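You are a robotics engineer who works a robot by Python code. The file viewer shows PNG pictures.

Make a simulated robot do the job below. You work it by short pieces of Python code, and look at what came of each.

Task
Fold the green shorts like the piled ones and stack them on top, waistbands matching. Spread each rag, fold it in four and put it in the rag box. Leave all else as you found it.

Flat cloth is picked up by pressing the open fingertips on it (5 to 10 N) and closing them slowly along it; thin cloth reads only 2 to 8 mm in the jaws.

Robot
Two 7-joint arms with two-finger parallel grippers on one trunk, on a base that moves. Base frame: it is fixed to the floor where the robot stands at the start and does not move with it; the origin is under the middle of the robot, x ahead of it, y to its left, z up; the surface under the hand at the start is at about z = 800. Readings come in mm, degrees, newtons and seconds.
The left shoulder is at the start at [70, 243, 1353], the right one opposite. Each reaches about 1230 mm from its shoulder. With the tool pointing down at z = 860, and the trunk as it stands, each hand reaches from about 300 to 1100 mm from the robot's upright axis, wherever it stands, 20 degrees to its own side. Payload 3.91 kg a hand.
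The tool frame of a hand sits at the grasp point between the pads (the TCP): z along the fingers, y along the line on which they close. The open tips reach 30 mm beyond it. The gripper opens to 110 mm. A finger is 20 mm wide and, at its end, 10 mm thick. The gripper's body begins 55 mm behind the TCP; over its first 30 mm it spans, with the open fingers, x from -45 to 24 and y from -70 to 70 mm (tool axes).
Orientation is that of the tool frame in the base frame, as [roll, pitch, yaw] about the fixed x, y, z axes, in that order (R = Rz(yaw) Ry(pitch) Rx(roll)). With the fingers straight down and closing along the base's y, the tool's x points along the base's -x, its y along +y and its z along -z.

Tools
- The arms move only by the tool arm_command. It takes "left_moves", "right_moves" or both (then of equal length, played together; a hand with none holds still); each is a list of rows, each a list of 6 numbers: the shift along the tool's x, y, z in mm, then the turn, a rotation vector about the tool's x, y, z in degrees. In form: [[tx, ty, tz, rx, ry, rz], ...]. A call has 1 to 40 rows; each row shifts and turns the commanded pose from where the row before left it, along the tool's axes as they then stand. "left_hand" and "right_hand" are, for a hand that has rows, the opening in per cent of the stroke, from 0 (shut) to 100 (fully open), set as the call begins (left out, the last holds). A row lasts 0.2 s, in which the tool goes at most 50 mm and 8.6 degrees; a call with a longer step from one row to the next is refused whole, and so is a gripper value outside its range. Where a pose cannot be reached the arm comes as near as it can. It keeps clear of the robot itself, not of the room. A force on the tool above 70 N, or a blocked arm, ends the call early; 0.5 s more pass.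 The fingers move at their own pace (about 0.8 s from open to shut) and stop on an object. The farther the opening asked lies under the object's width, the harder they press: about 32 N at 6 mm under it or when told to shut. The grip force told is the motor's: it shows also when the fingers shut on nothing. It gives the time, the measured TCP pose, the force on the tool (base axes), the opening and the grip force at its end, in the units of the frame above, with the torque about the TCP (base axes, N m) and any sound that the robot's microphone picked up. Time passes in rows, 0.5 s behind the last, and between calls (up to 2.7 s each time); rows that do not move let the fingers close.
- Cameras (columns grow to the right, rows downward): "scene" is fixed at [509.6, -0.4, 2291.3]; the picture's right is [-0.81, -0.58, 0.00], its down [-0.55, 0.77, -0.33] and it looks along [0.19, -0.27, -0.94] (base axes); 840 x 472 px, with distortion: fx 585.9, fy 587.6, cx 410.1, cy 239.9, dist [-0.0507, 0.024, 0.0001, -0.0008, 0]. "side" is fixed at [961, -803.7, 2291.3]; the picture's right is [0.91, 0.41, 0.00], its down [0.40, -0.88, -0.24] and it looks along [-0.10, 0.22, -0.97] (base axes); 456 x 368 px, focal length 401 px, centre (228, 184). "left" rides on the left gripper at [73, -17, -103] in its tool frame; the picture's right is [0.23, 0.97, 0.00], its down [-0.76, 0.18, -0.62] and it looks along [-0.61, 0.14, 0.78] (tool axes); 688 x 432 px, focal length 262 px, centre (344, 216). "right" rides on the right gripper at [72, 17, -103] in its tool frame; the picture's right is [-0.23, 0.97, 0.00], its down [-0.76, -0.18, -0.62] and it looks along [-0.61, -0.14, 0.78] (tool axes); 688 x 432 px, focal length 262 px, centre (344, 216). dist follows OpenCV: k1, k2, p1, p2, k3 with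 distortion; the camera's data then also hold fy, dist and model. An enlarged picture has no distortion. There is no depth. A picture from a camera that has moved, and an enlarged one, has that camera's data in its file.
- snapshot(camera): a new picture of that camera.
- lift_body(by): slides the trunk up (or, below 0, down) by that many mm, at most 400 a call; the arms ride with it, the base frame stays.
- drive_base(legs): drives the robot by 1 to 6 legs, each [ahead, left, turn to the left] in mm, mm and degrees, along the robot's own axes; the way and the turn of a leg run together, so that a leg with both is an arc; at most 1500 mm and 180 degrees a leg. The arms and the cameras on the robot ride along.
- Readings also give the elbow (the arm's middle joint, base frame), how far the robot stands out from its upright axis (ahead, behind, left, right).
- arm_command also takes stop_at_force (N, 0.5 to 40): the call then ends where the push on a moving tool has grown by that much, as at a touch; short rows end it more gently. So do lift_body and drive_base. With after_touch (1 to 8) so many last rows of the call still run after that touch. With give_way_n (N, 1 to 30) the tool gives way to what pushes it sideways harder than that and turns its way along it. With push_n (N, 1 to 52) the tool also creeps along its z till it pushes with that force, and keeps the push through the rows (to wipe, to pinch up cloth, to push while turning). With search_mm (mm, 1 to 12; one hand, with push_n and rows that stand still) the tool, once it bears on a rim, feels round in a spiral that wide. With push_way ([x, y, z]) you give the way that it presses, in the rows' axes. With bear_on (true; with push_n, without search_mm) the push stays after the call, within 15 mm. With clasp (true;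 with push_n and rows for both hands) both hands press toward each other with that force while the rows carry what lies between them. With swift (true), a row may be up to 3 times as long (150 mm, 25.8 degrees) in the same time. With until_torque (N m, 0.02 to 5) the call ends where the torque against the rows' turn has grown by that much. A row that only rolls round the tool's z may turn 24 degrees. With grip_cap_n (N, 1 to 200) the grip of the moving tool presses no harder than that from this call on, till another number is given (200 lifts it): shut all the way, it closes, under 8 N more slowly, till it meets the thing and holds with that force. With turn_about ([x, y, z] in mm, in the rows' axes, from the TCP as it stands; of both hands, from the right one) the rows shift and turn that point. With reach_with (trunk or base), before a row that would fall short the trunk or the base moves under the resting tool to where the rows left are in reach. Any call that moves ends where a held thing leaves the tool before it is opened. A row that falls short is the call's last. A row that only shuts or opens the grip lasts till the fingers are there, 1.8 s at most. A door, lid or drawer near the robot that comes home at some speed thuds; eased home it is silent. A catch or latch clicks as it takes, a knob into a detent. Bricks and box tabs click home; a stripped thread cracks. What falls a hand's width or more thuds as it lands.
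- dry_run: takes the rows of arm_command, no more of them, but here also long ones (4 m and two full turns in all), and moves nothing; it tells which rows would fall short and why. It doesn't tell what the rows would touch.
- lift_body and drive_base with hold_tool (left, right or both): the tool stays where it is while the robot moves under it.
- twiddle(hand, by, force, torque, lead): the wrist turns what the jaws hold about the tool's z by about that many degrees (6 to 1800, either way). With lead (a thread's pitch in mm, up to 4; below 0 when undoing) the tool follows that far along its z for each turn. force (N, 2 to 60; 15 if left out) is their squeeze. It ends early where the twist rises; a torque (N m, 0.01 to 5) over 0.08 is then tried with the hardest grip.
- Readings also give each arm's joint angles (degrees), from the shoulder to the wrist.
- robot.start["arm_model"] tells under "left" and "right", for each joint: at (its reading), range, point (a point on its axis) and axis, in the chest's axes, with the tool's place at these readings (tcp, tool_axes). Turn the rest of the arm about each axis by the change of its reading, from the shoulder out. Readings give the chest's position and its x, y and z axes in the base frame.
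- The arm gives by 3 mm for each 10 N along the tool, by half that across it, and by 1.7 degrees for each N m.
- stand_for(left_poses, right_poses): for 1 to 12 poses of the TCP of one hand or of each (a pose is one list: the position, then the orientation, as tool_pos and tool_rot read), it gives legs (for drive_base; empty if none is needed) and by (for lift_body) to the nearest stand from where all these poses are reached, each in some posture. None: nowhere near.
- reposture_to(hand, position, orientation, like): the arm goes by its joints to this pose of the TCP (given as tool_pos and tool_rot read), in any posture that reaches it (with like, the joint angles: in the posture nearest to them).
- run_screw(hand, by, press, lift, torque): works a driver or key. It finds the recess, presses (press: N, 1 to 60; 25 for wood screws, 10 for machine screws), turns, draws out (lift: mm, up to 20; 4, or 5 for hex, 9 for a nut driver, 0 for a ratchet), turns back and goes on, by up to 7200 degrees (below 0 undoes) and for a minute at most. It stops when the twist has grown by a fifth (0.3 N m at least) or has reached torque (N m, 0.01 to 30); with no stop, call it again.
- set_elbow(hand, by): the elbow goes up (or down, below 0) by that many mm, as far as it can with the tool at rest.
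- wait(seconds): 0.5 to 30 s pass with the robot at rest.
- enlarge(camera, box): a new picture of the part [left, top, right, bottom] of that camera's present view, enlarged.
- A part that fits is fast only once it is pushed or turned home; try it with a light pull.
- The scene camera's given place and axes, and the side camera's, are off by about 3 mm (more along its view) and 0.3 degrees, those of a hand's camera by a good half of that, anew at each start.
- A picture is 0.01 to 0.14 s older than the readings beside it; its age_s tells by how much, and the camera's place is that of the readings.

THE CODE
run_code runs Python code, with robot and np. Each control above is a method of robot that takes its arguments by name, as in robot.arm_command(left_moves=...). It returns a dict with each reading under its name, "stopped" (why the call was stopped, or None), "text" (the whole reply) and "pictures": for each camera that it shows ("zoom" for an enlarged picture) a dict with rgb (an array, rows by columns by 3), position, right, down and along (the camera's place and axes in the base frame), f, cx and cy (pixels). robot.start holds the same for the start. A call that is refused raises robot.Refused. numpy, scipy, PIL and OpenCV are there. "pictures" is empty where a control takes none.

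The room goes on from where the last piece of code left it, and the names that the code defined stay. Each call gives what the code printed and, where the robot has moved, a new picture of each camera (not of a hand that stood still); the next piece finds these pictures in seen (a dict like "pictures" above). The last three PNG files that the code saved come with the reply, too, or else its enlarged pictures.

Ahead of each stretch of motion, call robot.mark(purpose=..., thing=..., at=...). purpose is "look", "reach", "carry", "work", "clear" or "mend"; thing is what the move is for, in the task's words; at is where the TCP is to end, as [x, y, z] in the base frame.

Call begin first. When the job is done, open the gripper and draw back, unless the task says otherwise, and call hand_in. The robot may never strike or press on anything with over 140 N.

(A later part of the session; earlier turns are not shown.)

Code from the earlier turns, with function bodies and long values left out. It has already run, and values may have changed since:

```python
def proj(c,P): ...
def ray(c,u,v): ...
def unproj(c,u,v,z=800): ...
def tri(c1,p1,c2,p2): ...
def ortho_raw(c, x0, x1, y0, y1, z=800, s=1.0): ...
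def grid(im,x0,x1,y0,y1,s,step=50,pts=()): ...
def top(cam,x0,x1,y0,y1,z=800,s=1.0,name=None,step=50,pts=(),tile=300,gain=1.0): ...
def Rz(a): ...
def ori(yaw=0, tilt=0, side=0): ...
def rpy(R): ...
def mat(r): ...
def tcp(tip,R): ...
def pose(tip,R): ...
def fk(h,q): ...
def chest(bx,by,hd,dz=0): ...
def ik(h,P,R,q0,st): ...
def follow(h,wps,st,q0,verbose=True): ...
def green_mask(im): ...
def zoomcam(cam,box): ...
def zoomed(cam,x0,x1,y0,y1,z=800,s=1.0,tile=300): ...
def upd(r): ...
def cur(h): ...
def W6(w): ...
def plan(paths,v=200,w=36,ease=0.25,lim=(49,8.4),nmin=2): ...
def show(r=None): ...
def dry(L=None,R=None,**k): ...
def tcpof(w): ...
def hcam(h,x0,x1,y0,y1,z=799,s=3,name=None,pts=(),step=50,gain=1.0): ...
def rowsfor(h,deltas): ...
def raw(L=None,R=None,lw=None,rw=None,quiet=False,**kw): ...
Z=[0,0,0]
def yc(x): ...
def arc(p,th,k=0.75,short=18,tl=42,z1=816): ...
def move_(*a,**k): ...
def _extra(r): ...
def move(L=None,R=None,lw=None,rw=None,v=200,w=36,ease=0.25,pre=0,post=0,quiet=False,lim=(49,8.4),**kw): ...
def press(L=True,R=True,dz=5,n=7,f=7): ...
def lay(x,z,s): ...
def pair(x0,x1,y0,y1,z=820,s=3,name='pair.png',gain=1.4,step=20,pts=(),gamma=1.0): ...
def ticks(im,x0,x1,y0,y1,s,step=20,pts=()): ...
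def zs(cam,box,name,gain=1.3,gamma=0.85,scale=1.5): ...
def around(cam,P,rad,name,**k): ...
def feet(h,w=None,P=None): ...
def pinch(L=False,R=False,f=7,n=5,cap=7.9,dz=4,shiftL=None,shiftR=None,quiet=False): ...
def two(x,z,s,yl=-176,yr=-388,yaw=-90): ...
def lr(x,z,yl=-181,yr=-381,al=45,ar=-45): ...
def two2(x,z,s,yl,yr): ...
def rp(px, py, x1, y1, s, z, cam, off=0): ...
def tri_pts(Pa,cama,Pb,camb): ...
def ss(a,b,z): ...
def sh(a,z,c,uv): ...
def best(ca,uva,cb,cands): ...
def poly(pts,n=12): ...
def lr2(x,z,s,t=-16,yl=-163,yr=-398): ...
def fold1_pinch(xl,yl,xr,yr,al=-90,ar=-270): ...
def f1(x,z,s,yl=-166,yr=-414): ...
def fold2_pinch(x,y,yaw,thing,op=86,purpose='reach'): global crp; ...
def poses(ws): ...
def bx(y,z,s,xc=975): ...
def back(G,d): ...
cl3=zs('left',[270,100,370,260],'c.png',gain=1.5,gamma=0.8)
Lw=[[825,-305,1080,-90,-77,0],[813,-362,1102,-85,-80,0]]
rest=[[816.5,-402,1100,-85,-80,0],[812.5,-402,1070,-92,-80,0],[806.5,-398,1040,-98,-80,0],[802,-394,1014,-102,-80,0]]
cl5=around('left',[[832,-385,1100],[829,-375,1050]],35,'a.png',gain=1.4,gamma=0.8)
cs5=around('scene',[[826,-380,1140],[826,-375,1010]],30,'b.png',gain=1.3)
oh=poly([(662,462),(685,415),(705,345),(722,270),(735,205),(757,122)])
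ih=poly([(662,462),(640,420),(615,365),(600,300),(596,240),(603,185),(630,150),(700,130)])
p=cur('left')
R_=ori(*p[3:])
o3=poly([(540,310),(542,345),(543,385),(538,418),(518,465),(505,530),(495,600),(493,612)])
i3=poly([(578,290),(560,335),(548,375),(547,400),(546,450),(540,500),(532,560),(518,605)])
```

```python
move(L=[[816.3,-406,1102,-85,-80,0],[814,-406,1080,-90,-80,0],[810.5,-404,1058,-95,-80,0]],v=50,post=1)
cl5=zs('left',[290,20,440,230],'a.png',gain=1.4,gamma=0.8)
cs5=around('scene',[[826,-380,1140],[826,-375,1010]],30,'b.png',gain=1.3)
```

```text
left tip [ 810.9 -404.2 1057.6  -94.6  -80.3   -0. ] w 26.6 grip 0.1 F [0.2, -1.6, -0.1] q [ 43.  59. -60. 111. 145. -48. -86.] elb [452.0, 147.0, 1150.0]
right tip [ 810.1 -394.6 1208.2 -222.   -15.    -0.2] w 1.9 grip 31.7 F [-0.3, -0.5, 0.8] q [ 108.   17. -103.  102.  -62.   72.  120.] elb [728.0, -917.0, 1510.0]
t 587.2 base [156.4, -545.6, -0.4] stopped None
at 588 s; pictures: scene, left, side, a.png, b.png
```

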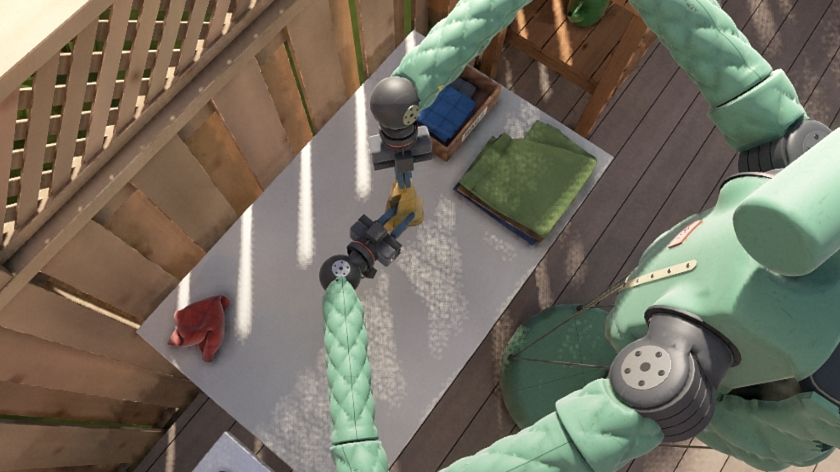

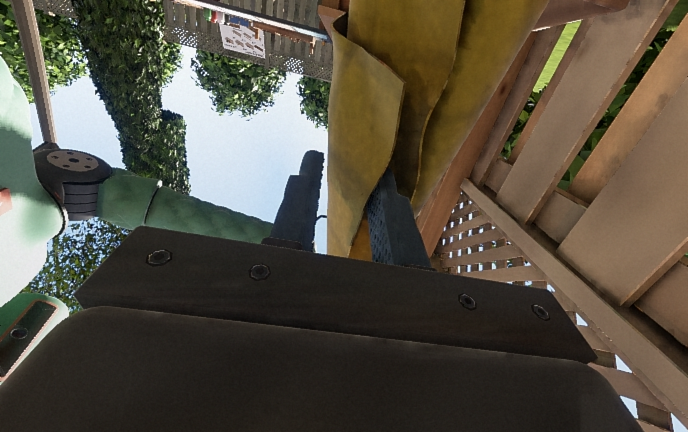

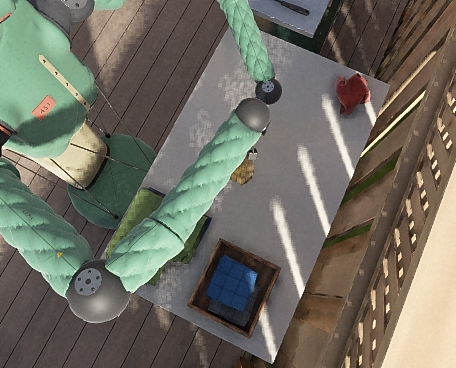

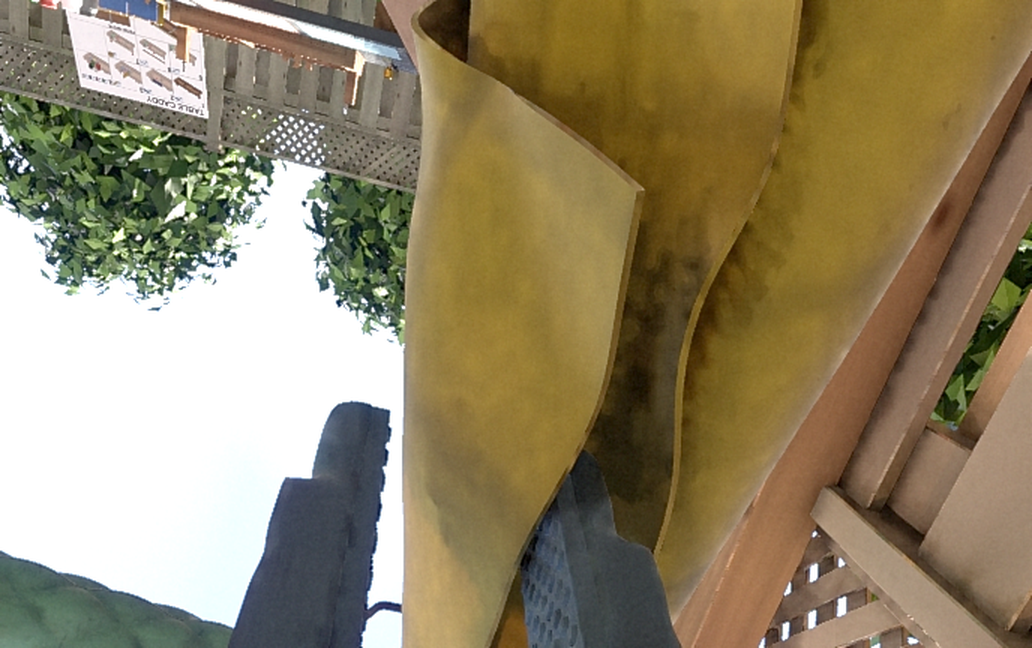

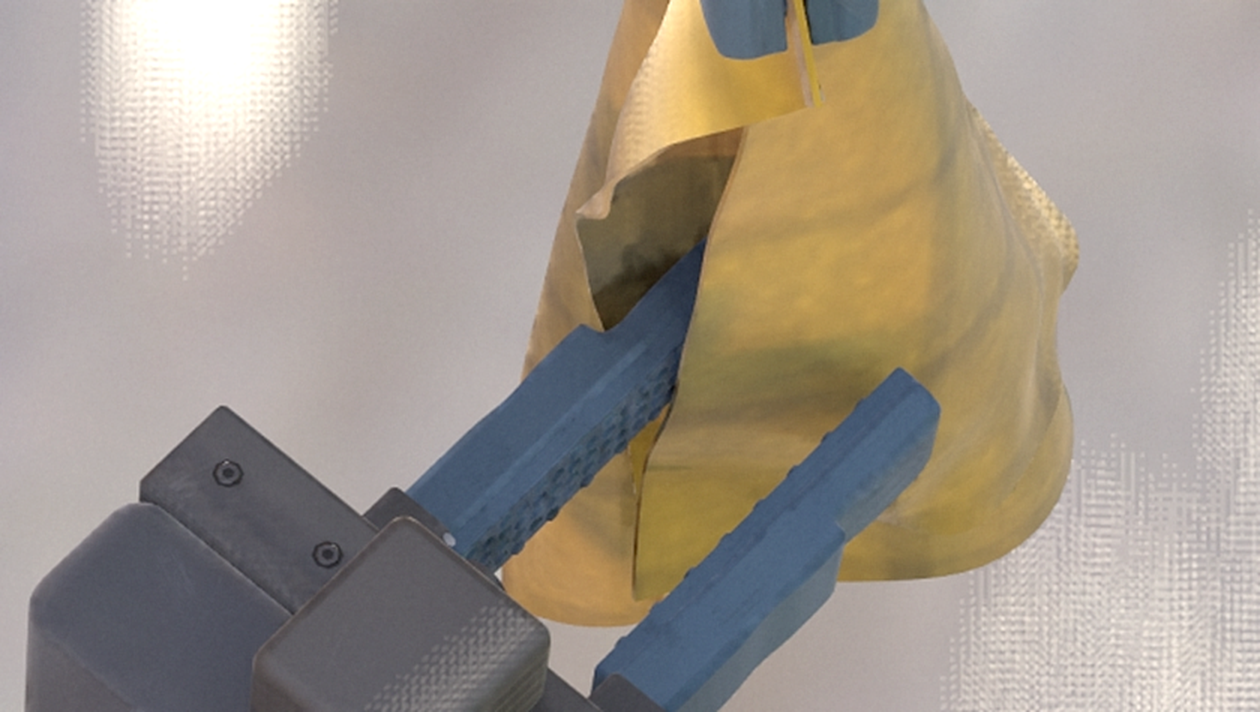

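```python
Pc,e=tri(cl5,(641,188),cs5,(636,600)); print(Pc,e)
oh=poly([(636,600),(638,530),(645,470),(665,425),(685,345),(705,255)])
for q in [(628,280),(608,380),(585,445),(545,520)]: print(q,best(cl5,q,cs5,oh))
move(L=[[807,-402,1038,-101,-80,0],[803,-399.5,Pc[2]+9,-107,-80,0]],v=50,post=1)
cl5=zs('left',[290,60,440,230],'a.png',gain=1.4,gamma=0.8)
cs5=around('scene',[[826,-380,1100],[826,-375,990]],30,'b.png',gain=1.3)
```

```text
[ 823.55 -367.25 1005.84] 1.0192174446314048
(628, 280) (array([ 825.2, -369.5, 1015.8]), 0.0, (np.float64(637.0), np.float64(565.0)))
(608, 380) (array([ 827.6, -374.5, 1029.2]), 0.0, (np.float64(641.0), np.float64(505.0)))
(585, 445) (array([ 827.4, -375.4, 1039.1]), 0.1, (np.float64(644.0), np.float64(480.0)))
(545, 520) (array([ 824.5, -372. , 1050.5]), 0.0, (np.float64(644.0), np.float64(480.0)))
left tip [ 803.  -399.5 1015.2 -107.2  -79.8    0.2] w 26.6 grip 0.0 F [0.1, -1.4, 0.3] q [ 44.  55. -63. 104. 145. -63. -92.] elb [478.0, 123.0, 1130.0]
right tip [ 810.  -394.5 1208.3 -222.   -15.    -0.2] w 1.9 grip 31.7 F [-0.4, -0.7, 0.6] q [ 108.   17. -103.  102.  -62.   72.  120.] elb [728.0, -917.0, 1511.0]
t 590.9 base [156.4, -545.6, -0.4] stopped None
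at 592 s; pictures: scene, left, side, a.png, b.png
```

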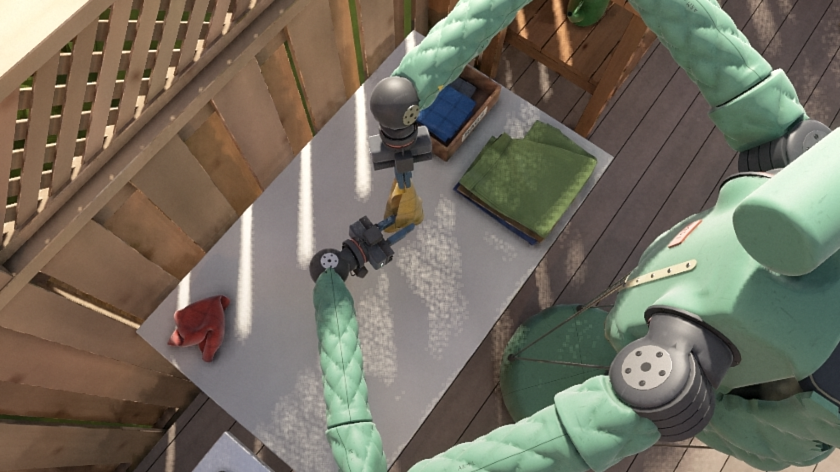

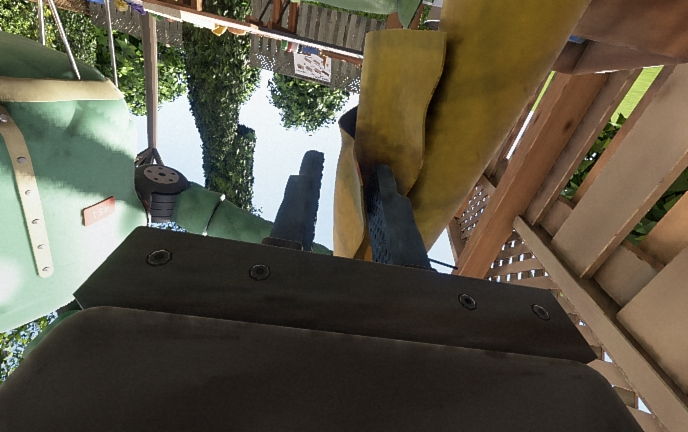

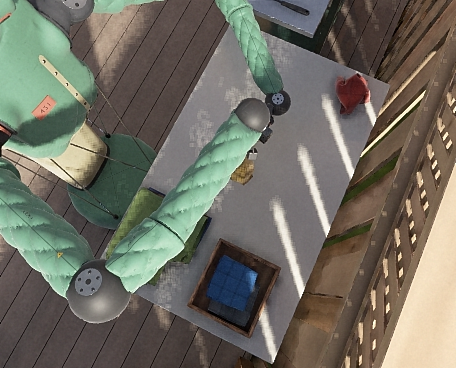

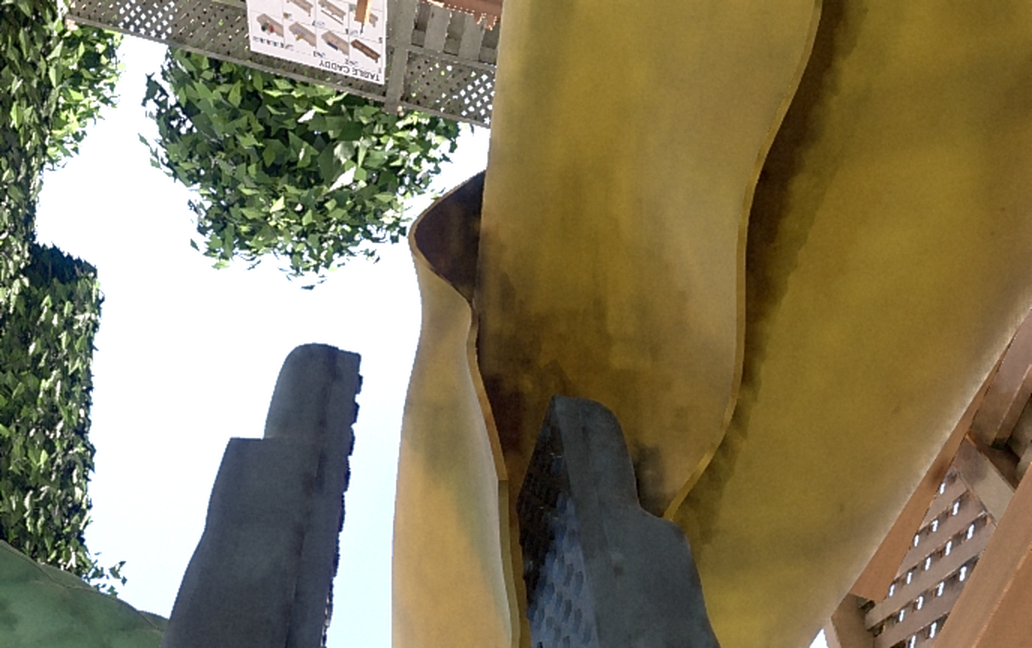

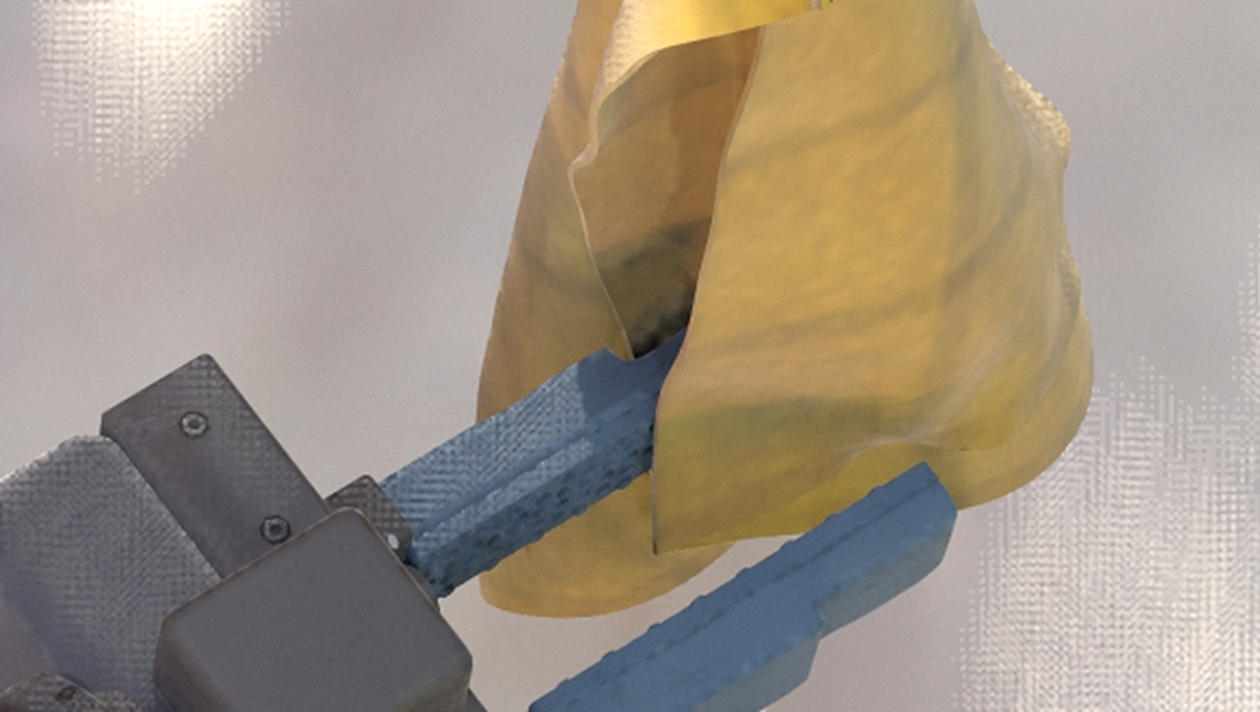

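```python
Pc,e=tri(cl5,(503,480),cs5,(657,553)); p=cur('left'); R_=ori(*p[3:]); print(Pc,e,R_.T@(Pc-p[:3]))
raw(L=[[1.5,-0.5,-1],[1.5,-0.5,-1]],lw=0,grip_cap_n=30,quiet=True)
raw(L=[Z]*2,lw=0,grip_cap_n=30)
cl5=zs('left',[290,60,440,230],'a.png',gain=1.4,gamma=0.8)
cs5=around('scene',[[826,-380,1100],[826,-375,990]],40,'b.png',gain=1.3)
```

```text
[ 818.45 -367.97 1008.12] 1.5469747214405747 [ 13.1    5.36 -32.89]
left tip [ 805.9 -400.1 1013.4 -106.8  -79.9    0.5] w 1.9 grip 32.3 F [0.2, -1.2, 0.1] q [ 44.  55. -63. 103. 145. -63. -92.] elb [479.0, 121.0, 1129.0]
right tip [ 810.2 -394.6 1208.2 -222.   -15.    -0.2] w 1.9 grip 32.1 F [-0.5, -0.7, 0.7] q [ 108.   17. -103.  102.  -62.   72.  120.] elb [728.0, -917.0, 1511.0]
t 592.9 base [156.4, -545.6, -0.4] stopped None
at 594 s; pictures: scene, left, side, a.png, b.png
```

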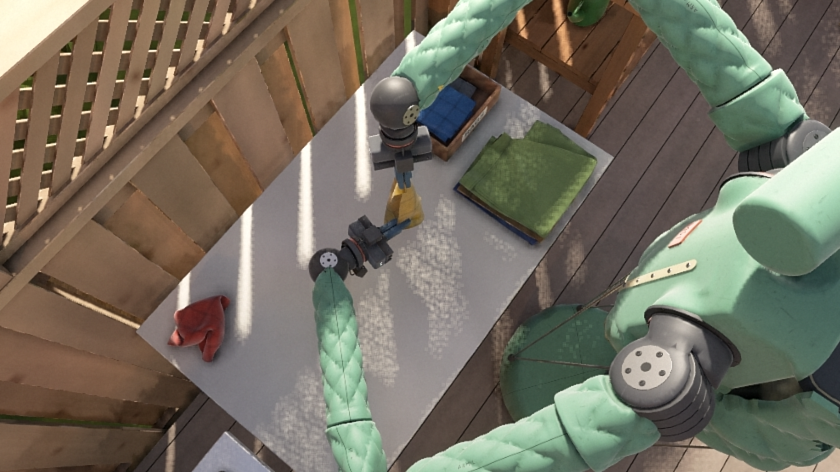

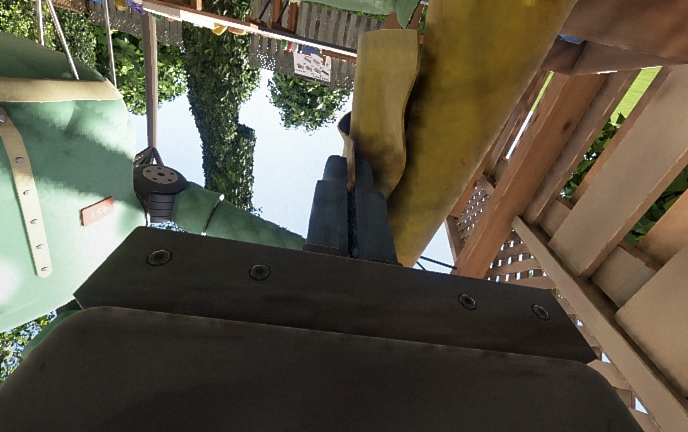

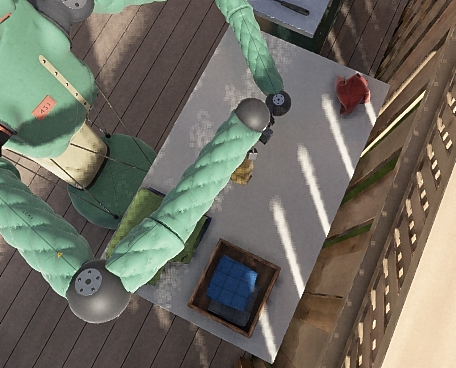

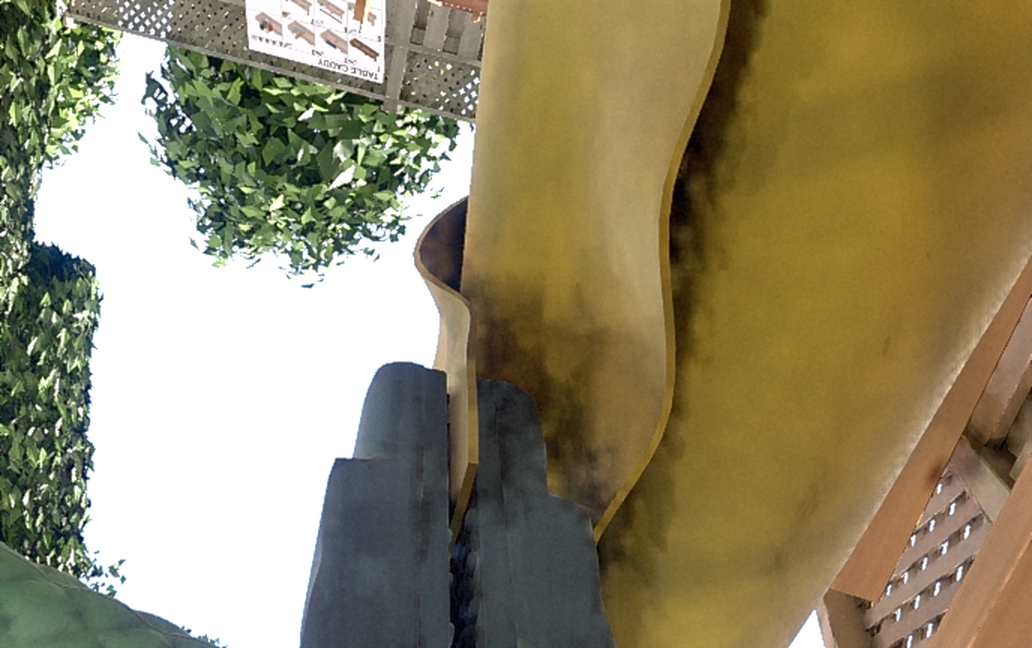

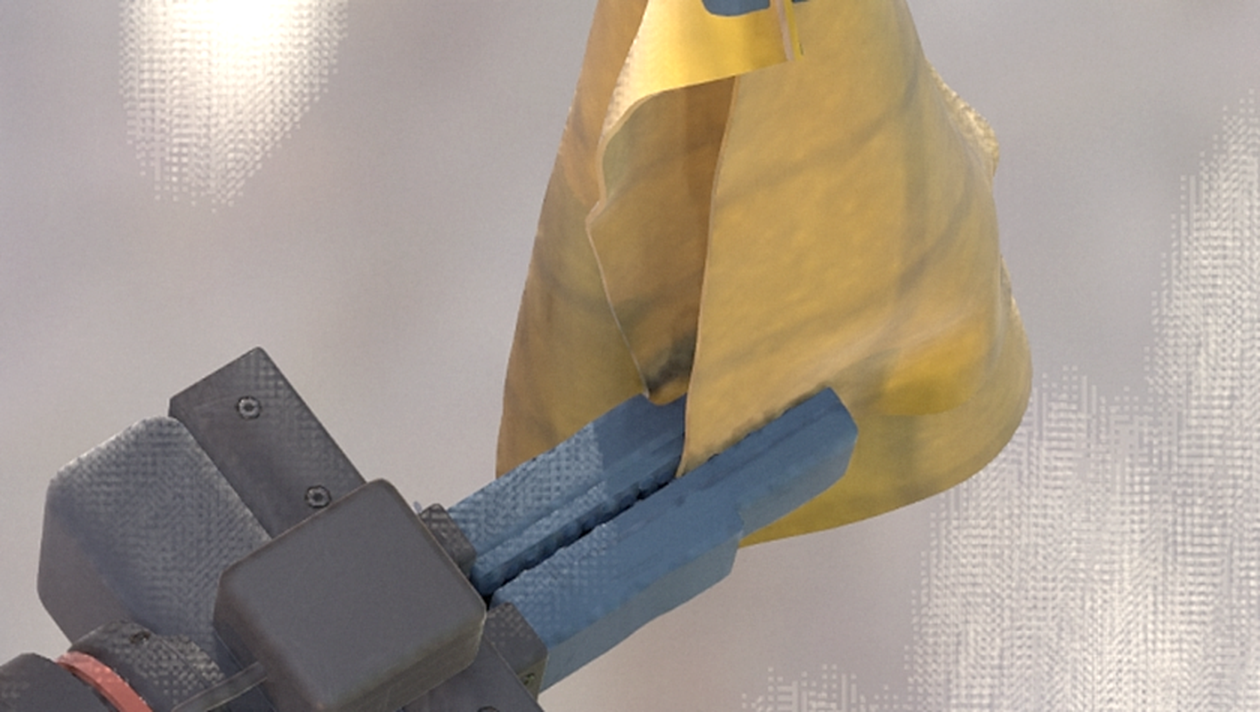

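```python
Lw=[[792,-330,1055,-100,-60,0],[850,-232,1115,-92,-30,0],[930,-178,1125,-90,-16,0]]
Rw=[[825,-410,1203,-240,-15,0],[875,-405,1165,-260,-16,0],[930,-390,1125,-268,-16,0]]
dry(L=Lw,R=Rw)
robot.mark(purpose='work',thing='yellow rag (spread it between both hands)',at=tcpof(Lw[-1]))
move(L=Lw,R=Rw,v=130,post=2)
c1=around('scene',[[930,-280,1120],[930,-280,830]],150,'a.png',gain=1.2)
c2=around('side',[[930,-280,1120],[930,-280,830]],150,'b.png',gain=1.2)
```

```text
12 every row is in reach
OFF left [-0.4 -6.2 -0.5 -0.3  0.3 -0.2]
OFF right [-1.1  7.   2.5  0.2 -1.5  0.2]
left tip [ 929.6 -184.2 1124.5  -90.3  -15.7   -0.2] w 1.9 grip 31.8 F [-0.4, -21.4, -3.7] q [ 75.  62. -72. 103.  96. -86. -51.] elb [509.0, 159.0, 1295.0]
right tip [ 928.9 -383.  1127.5 -267.8  -17.5    0.2] w 1.9 grip 32.4 F [-0.2, 19.4, 3.8] q [ 106.   15. -112.   93.  -68.   55.  157.] elb [737.0, -897.0, 1493.0]
t 597.5 base [156.4, -545.6, -0.4] stopped None
at 599 s; pictures: scene, right, left, side, a.png, b.png
```

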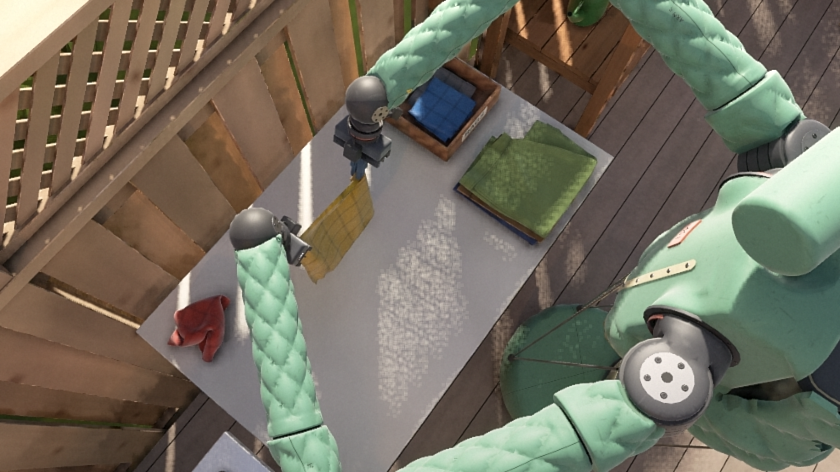

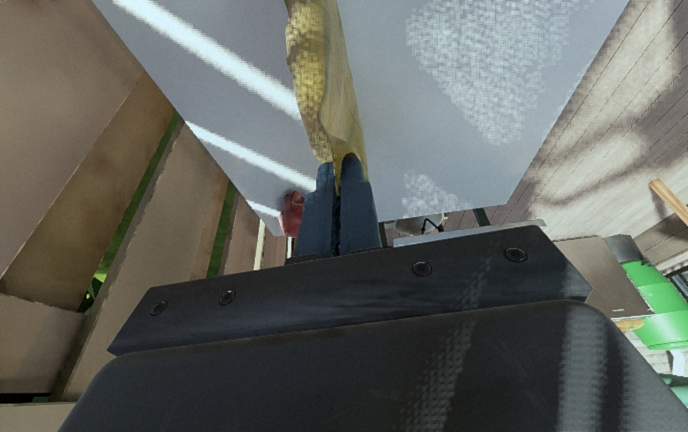

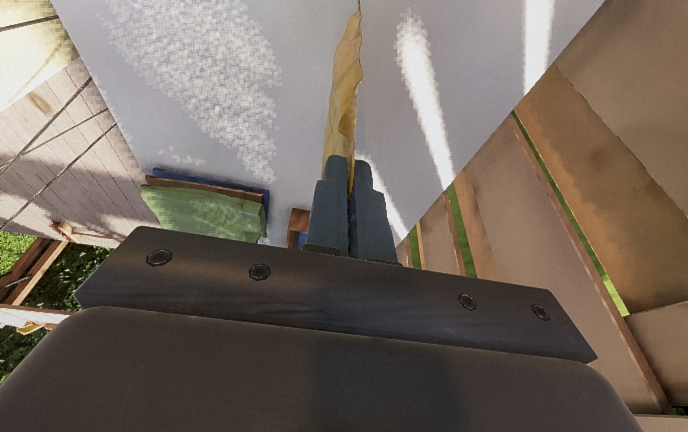

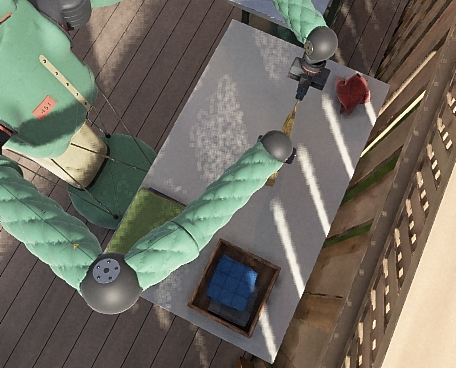

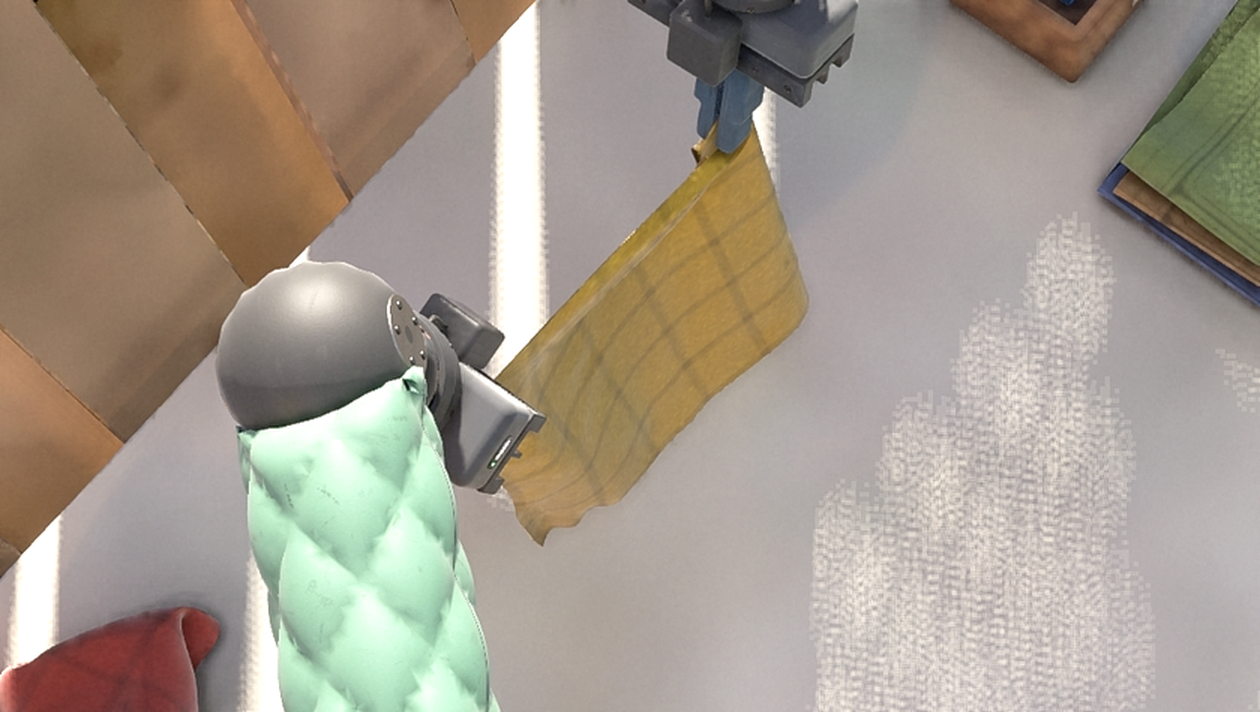

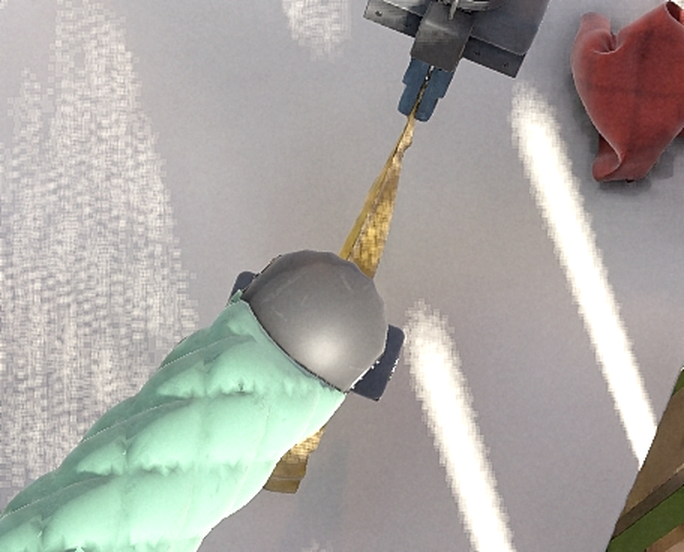

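```python
raw(L=[[0,-5,0],[0,-5,0]],R=[[0,5,0],[0,5,0]])
cr=zs('right',[250,0,420,210],'a.png',gain=1.3)
cl=zs('left',[270,0,420,210],'b.png',gain=1.3)
c1=around('scene',[[930,-380,1120],[930,-380,830]],60,'c.png',gain=1.2)
```

```text
left tip [ 930.5 -188.3 1125.1  -90.   -15.5   -0.2] w 1.9 grip 32.4 F [0.3, -5.1, -1.7] q [ 75.  62. -72. 103.  95. -86. -50.] elb [512.0, 157.0, 1295.0]
right tip [ 930.1 -378.4 1125.1 -267.8  -16.4    0.1] w 1.9 grip 31.8 F [-0.9, 3.6, 1.8] q [ 106.   14. -113.   93.  -68.   56.  157.] elb [739.0, -889.0, 1494.0]
t 602.1 base [156.4, -545.6, -0.4] stopped None
at 602 s; pictures: scene, right, left, side, a.png, b.png, c.png
```

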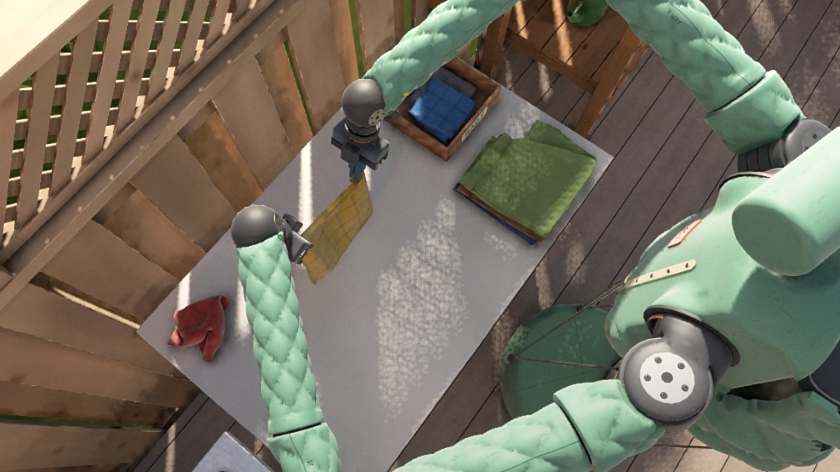

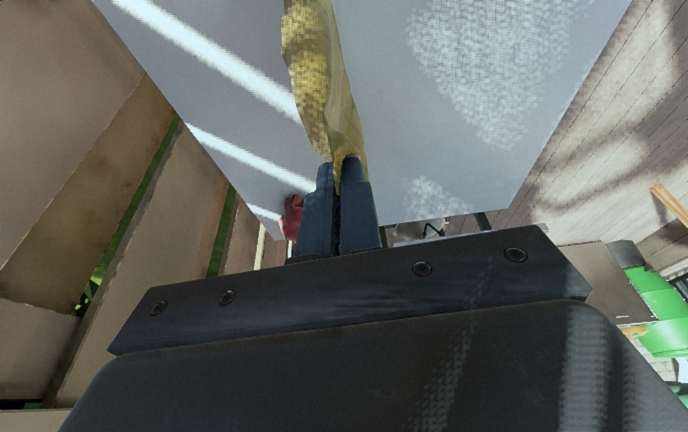

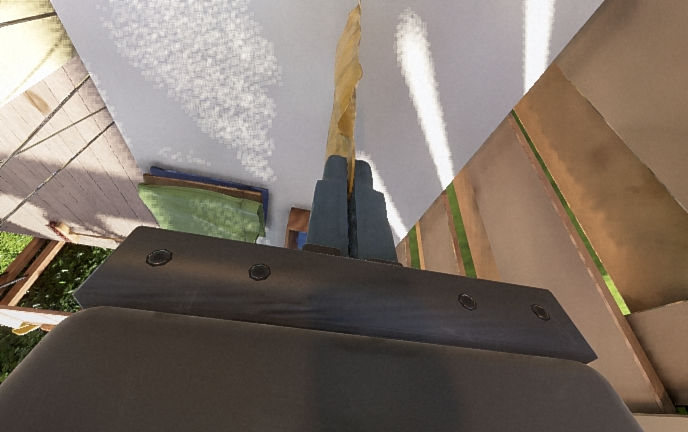

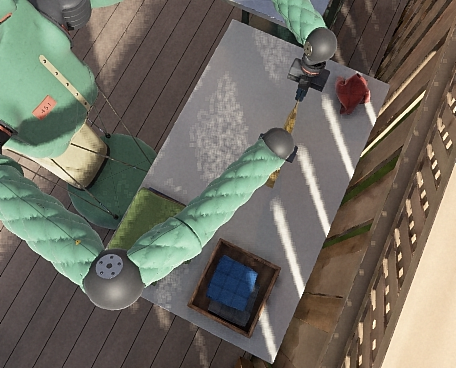

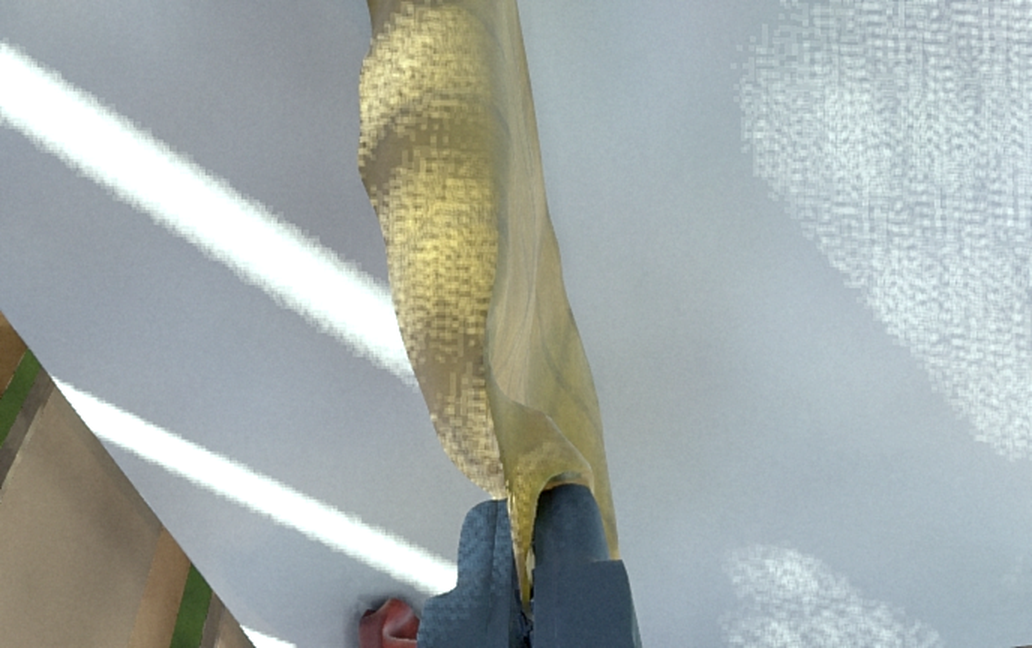

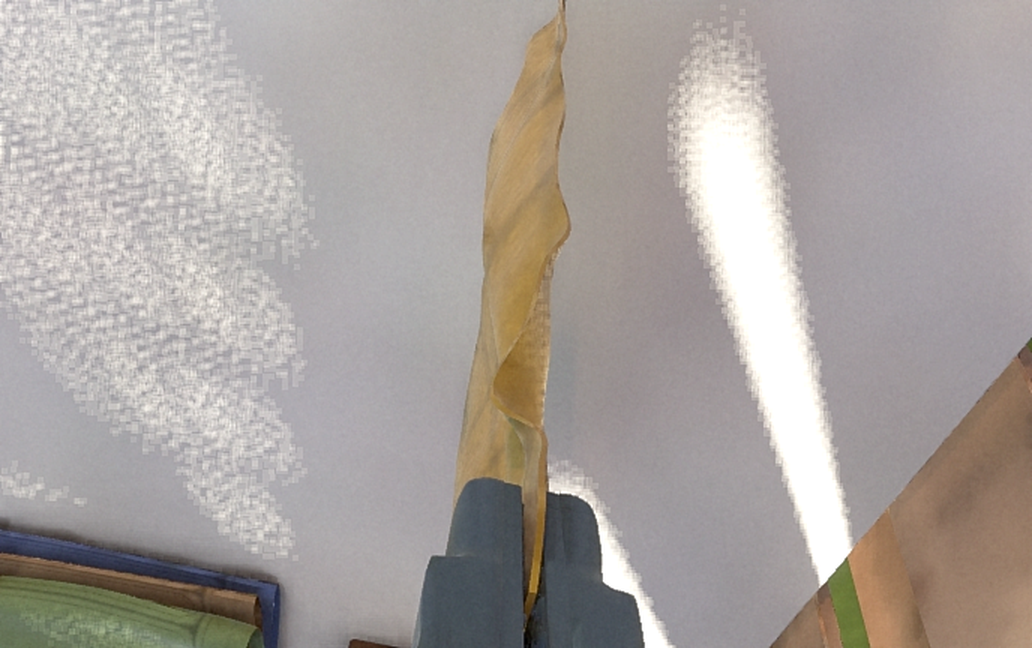

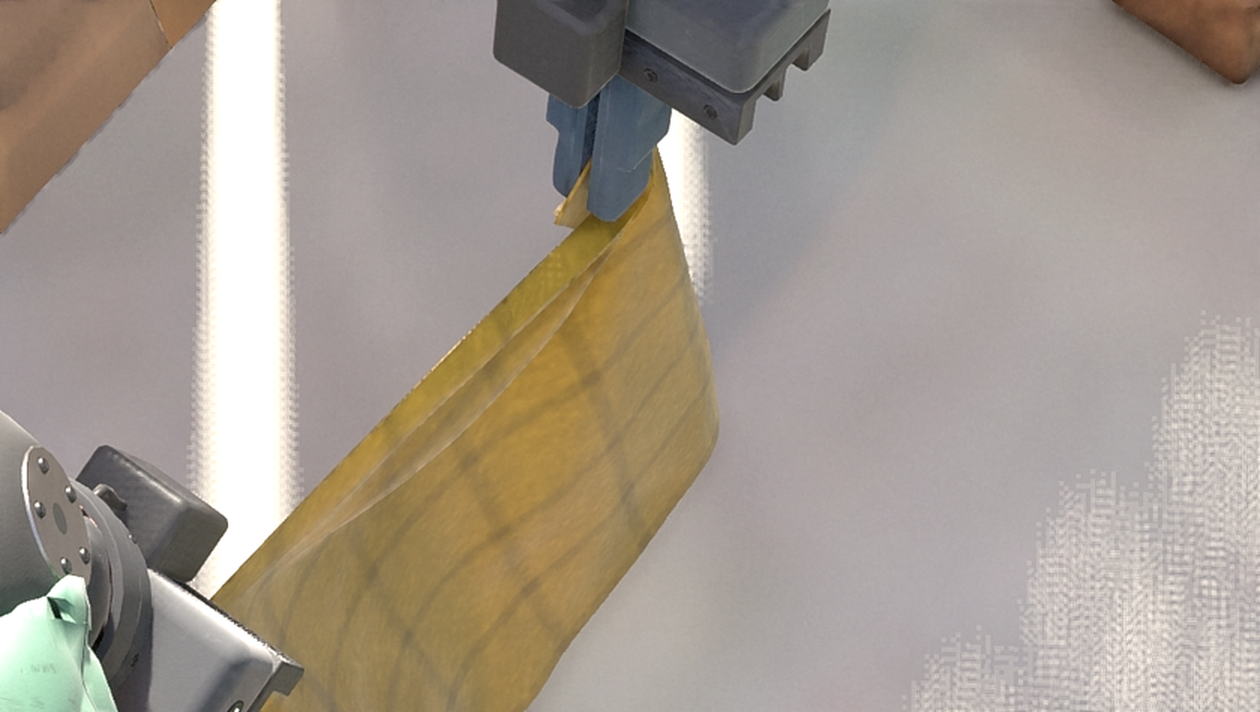

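```python
seq=[(972,1108,0),(955,1075,6),(915,1040,12),(870,1000,15),(800,935,18),(735,875,18),(685,832,17),(660,814,15)]
P=[lr2(x,z,s,yl=-172,yr=-357) for x,z,s in seq]
Lw=[p[0] for p in P]; Rw=[p[1] for p in P]
for p in Rw: p[3]=-268
dry(L=Lw,R=Rw)
robot.mark(purpose='carry',thing='yellow rag (lay it flat)',at=tcpof(Lw[-1]))
move(L=Lw,R=Rw,v=120)
pair(600,1020,-520,-100,z=803,s=2,gain=1.2)
```

```text
14 every row is in reach
OFF right [-1.3 -3.5  0.9 -0.1  0.1 -0.2]
left tip [ 658.9 -173.9  814.4  -89.9  -16.4  -14.8] w 1.9 grip 32.2 F [0.6, -2.9, -0.6] q [ 42.  80. -84. 127.  51. -42. -29.] elb [322.0, 225.0, 1264.0]
right tip [ 658.7 -360.5  814.9 -268.1  -15.9   14.8] w 1.9 grip 32.1 F [-0.7, 1.5, 1.4] q [  30.   16.  -72.  116. -157.   89.  169.] elb [499.0, -900.0, 904.0]
t 609.7 base [156.4, -545.6, -0.4] stopped None
at 612 s; pictures: scene, right, left, side, pair.png
```

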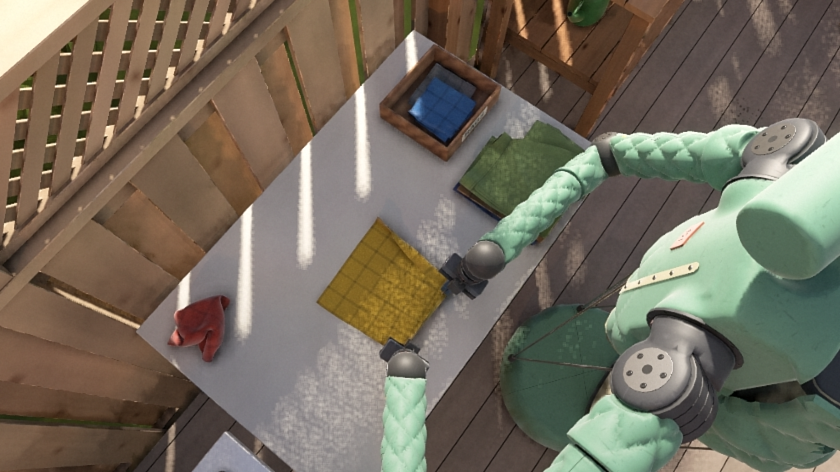

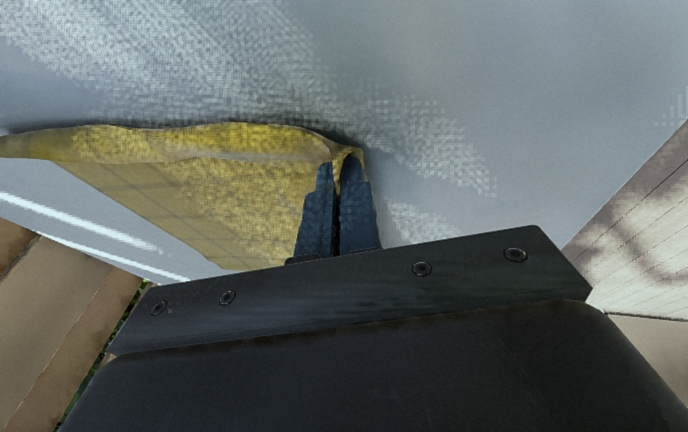

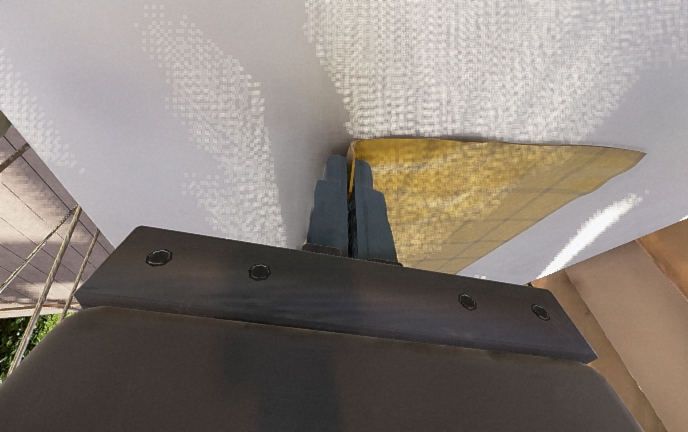

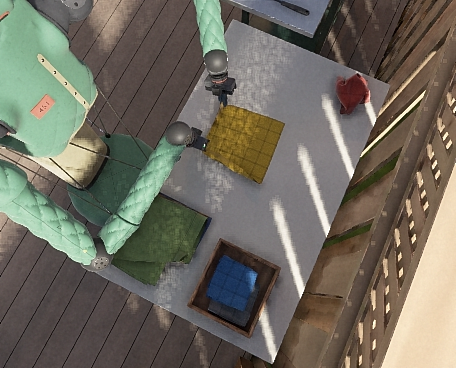

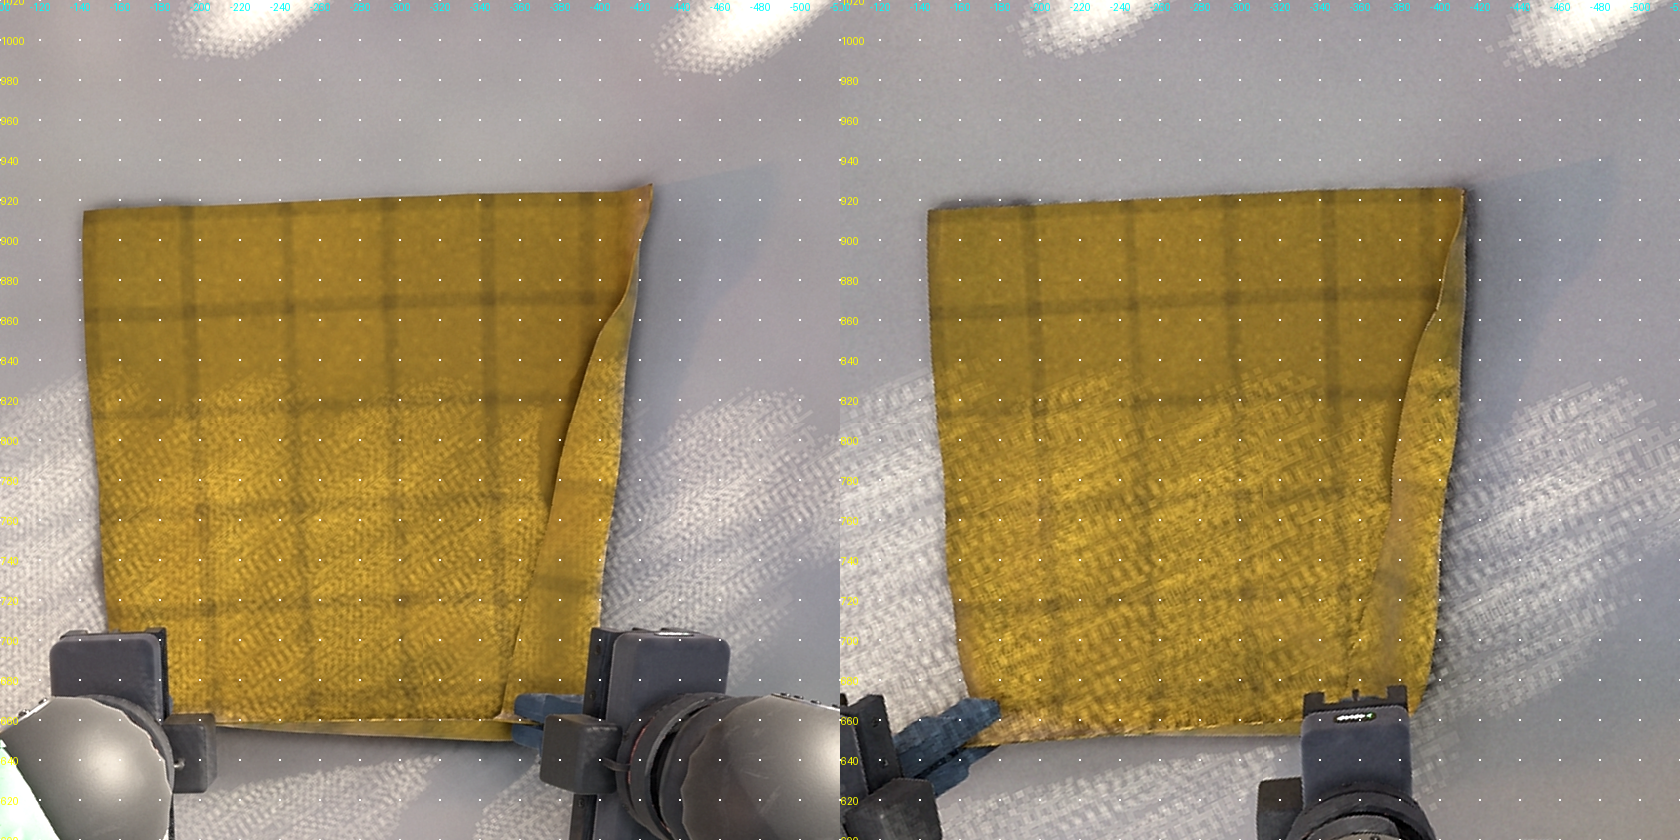

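```python
Lw=[[652,-168,814,-90,-16,-15],[642,-162,820,-90,-16,-15],[640,-150,880,-90,-8,-8]]
Rw=[[655,-385,814,-268,-16,15],[648,-425,820,-266,-16,15],[655,-445,885,-255,-8,8]]
dry(L=Lw,R=Rw)
robot.mark(purpose='clear',thing='yellow rag',at=tcpof(Rw[-1]))
move(L=Lw,R=Rw,lw=26,rw=26,v=90,pre=3)
pair(560,980,-520,-100,z=803,s=2,gain=1.2)
pair(480,860,-980,-580,z=840,s=2,gain=1.2,name='pile.png')
```

```text
6 every row is in reach
left tip [ 640.  -150.1  879.9  -90.3   -7.9   -8.2] w 25.9 grip 0.0 F [0.3, -0.8, -0.4] q [ 47.  83. -81. 133.  59. -58. -34.] elb [308.0, 232.0, 1295.0]
right tip [ 656.2 -444.6  884.8 -254.9   -7.7    8.1] w 25.9 grip 0.1 F [-0.4, -0.5, 1.0] q [  38.   22.  -70.  123. -139.  100.  158.] elb [549.0, -957.0, 959.0]
t 618.6 base [156.4, -545.6, -0.4] stopped None
at 619 s; pictures: scene, right, left, side, pair.png, pile.png
```

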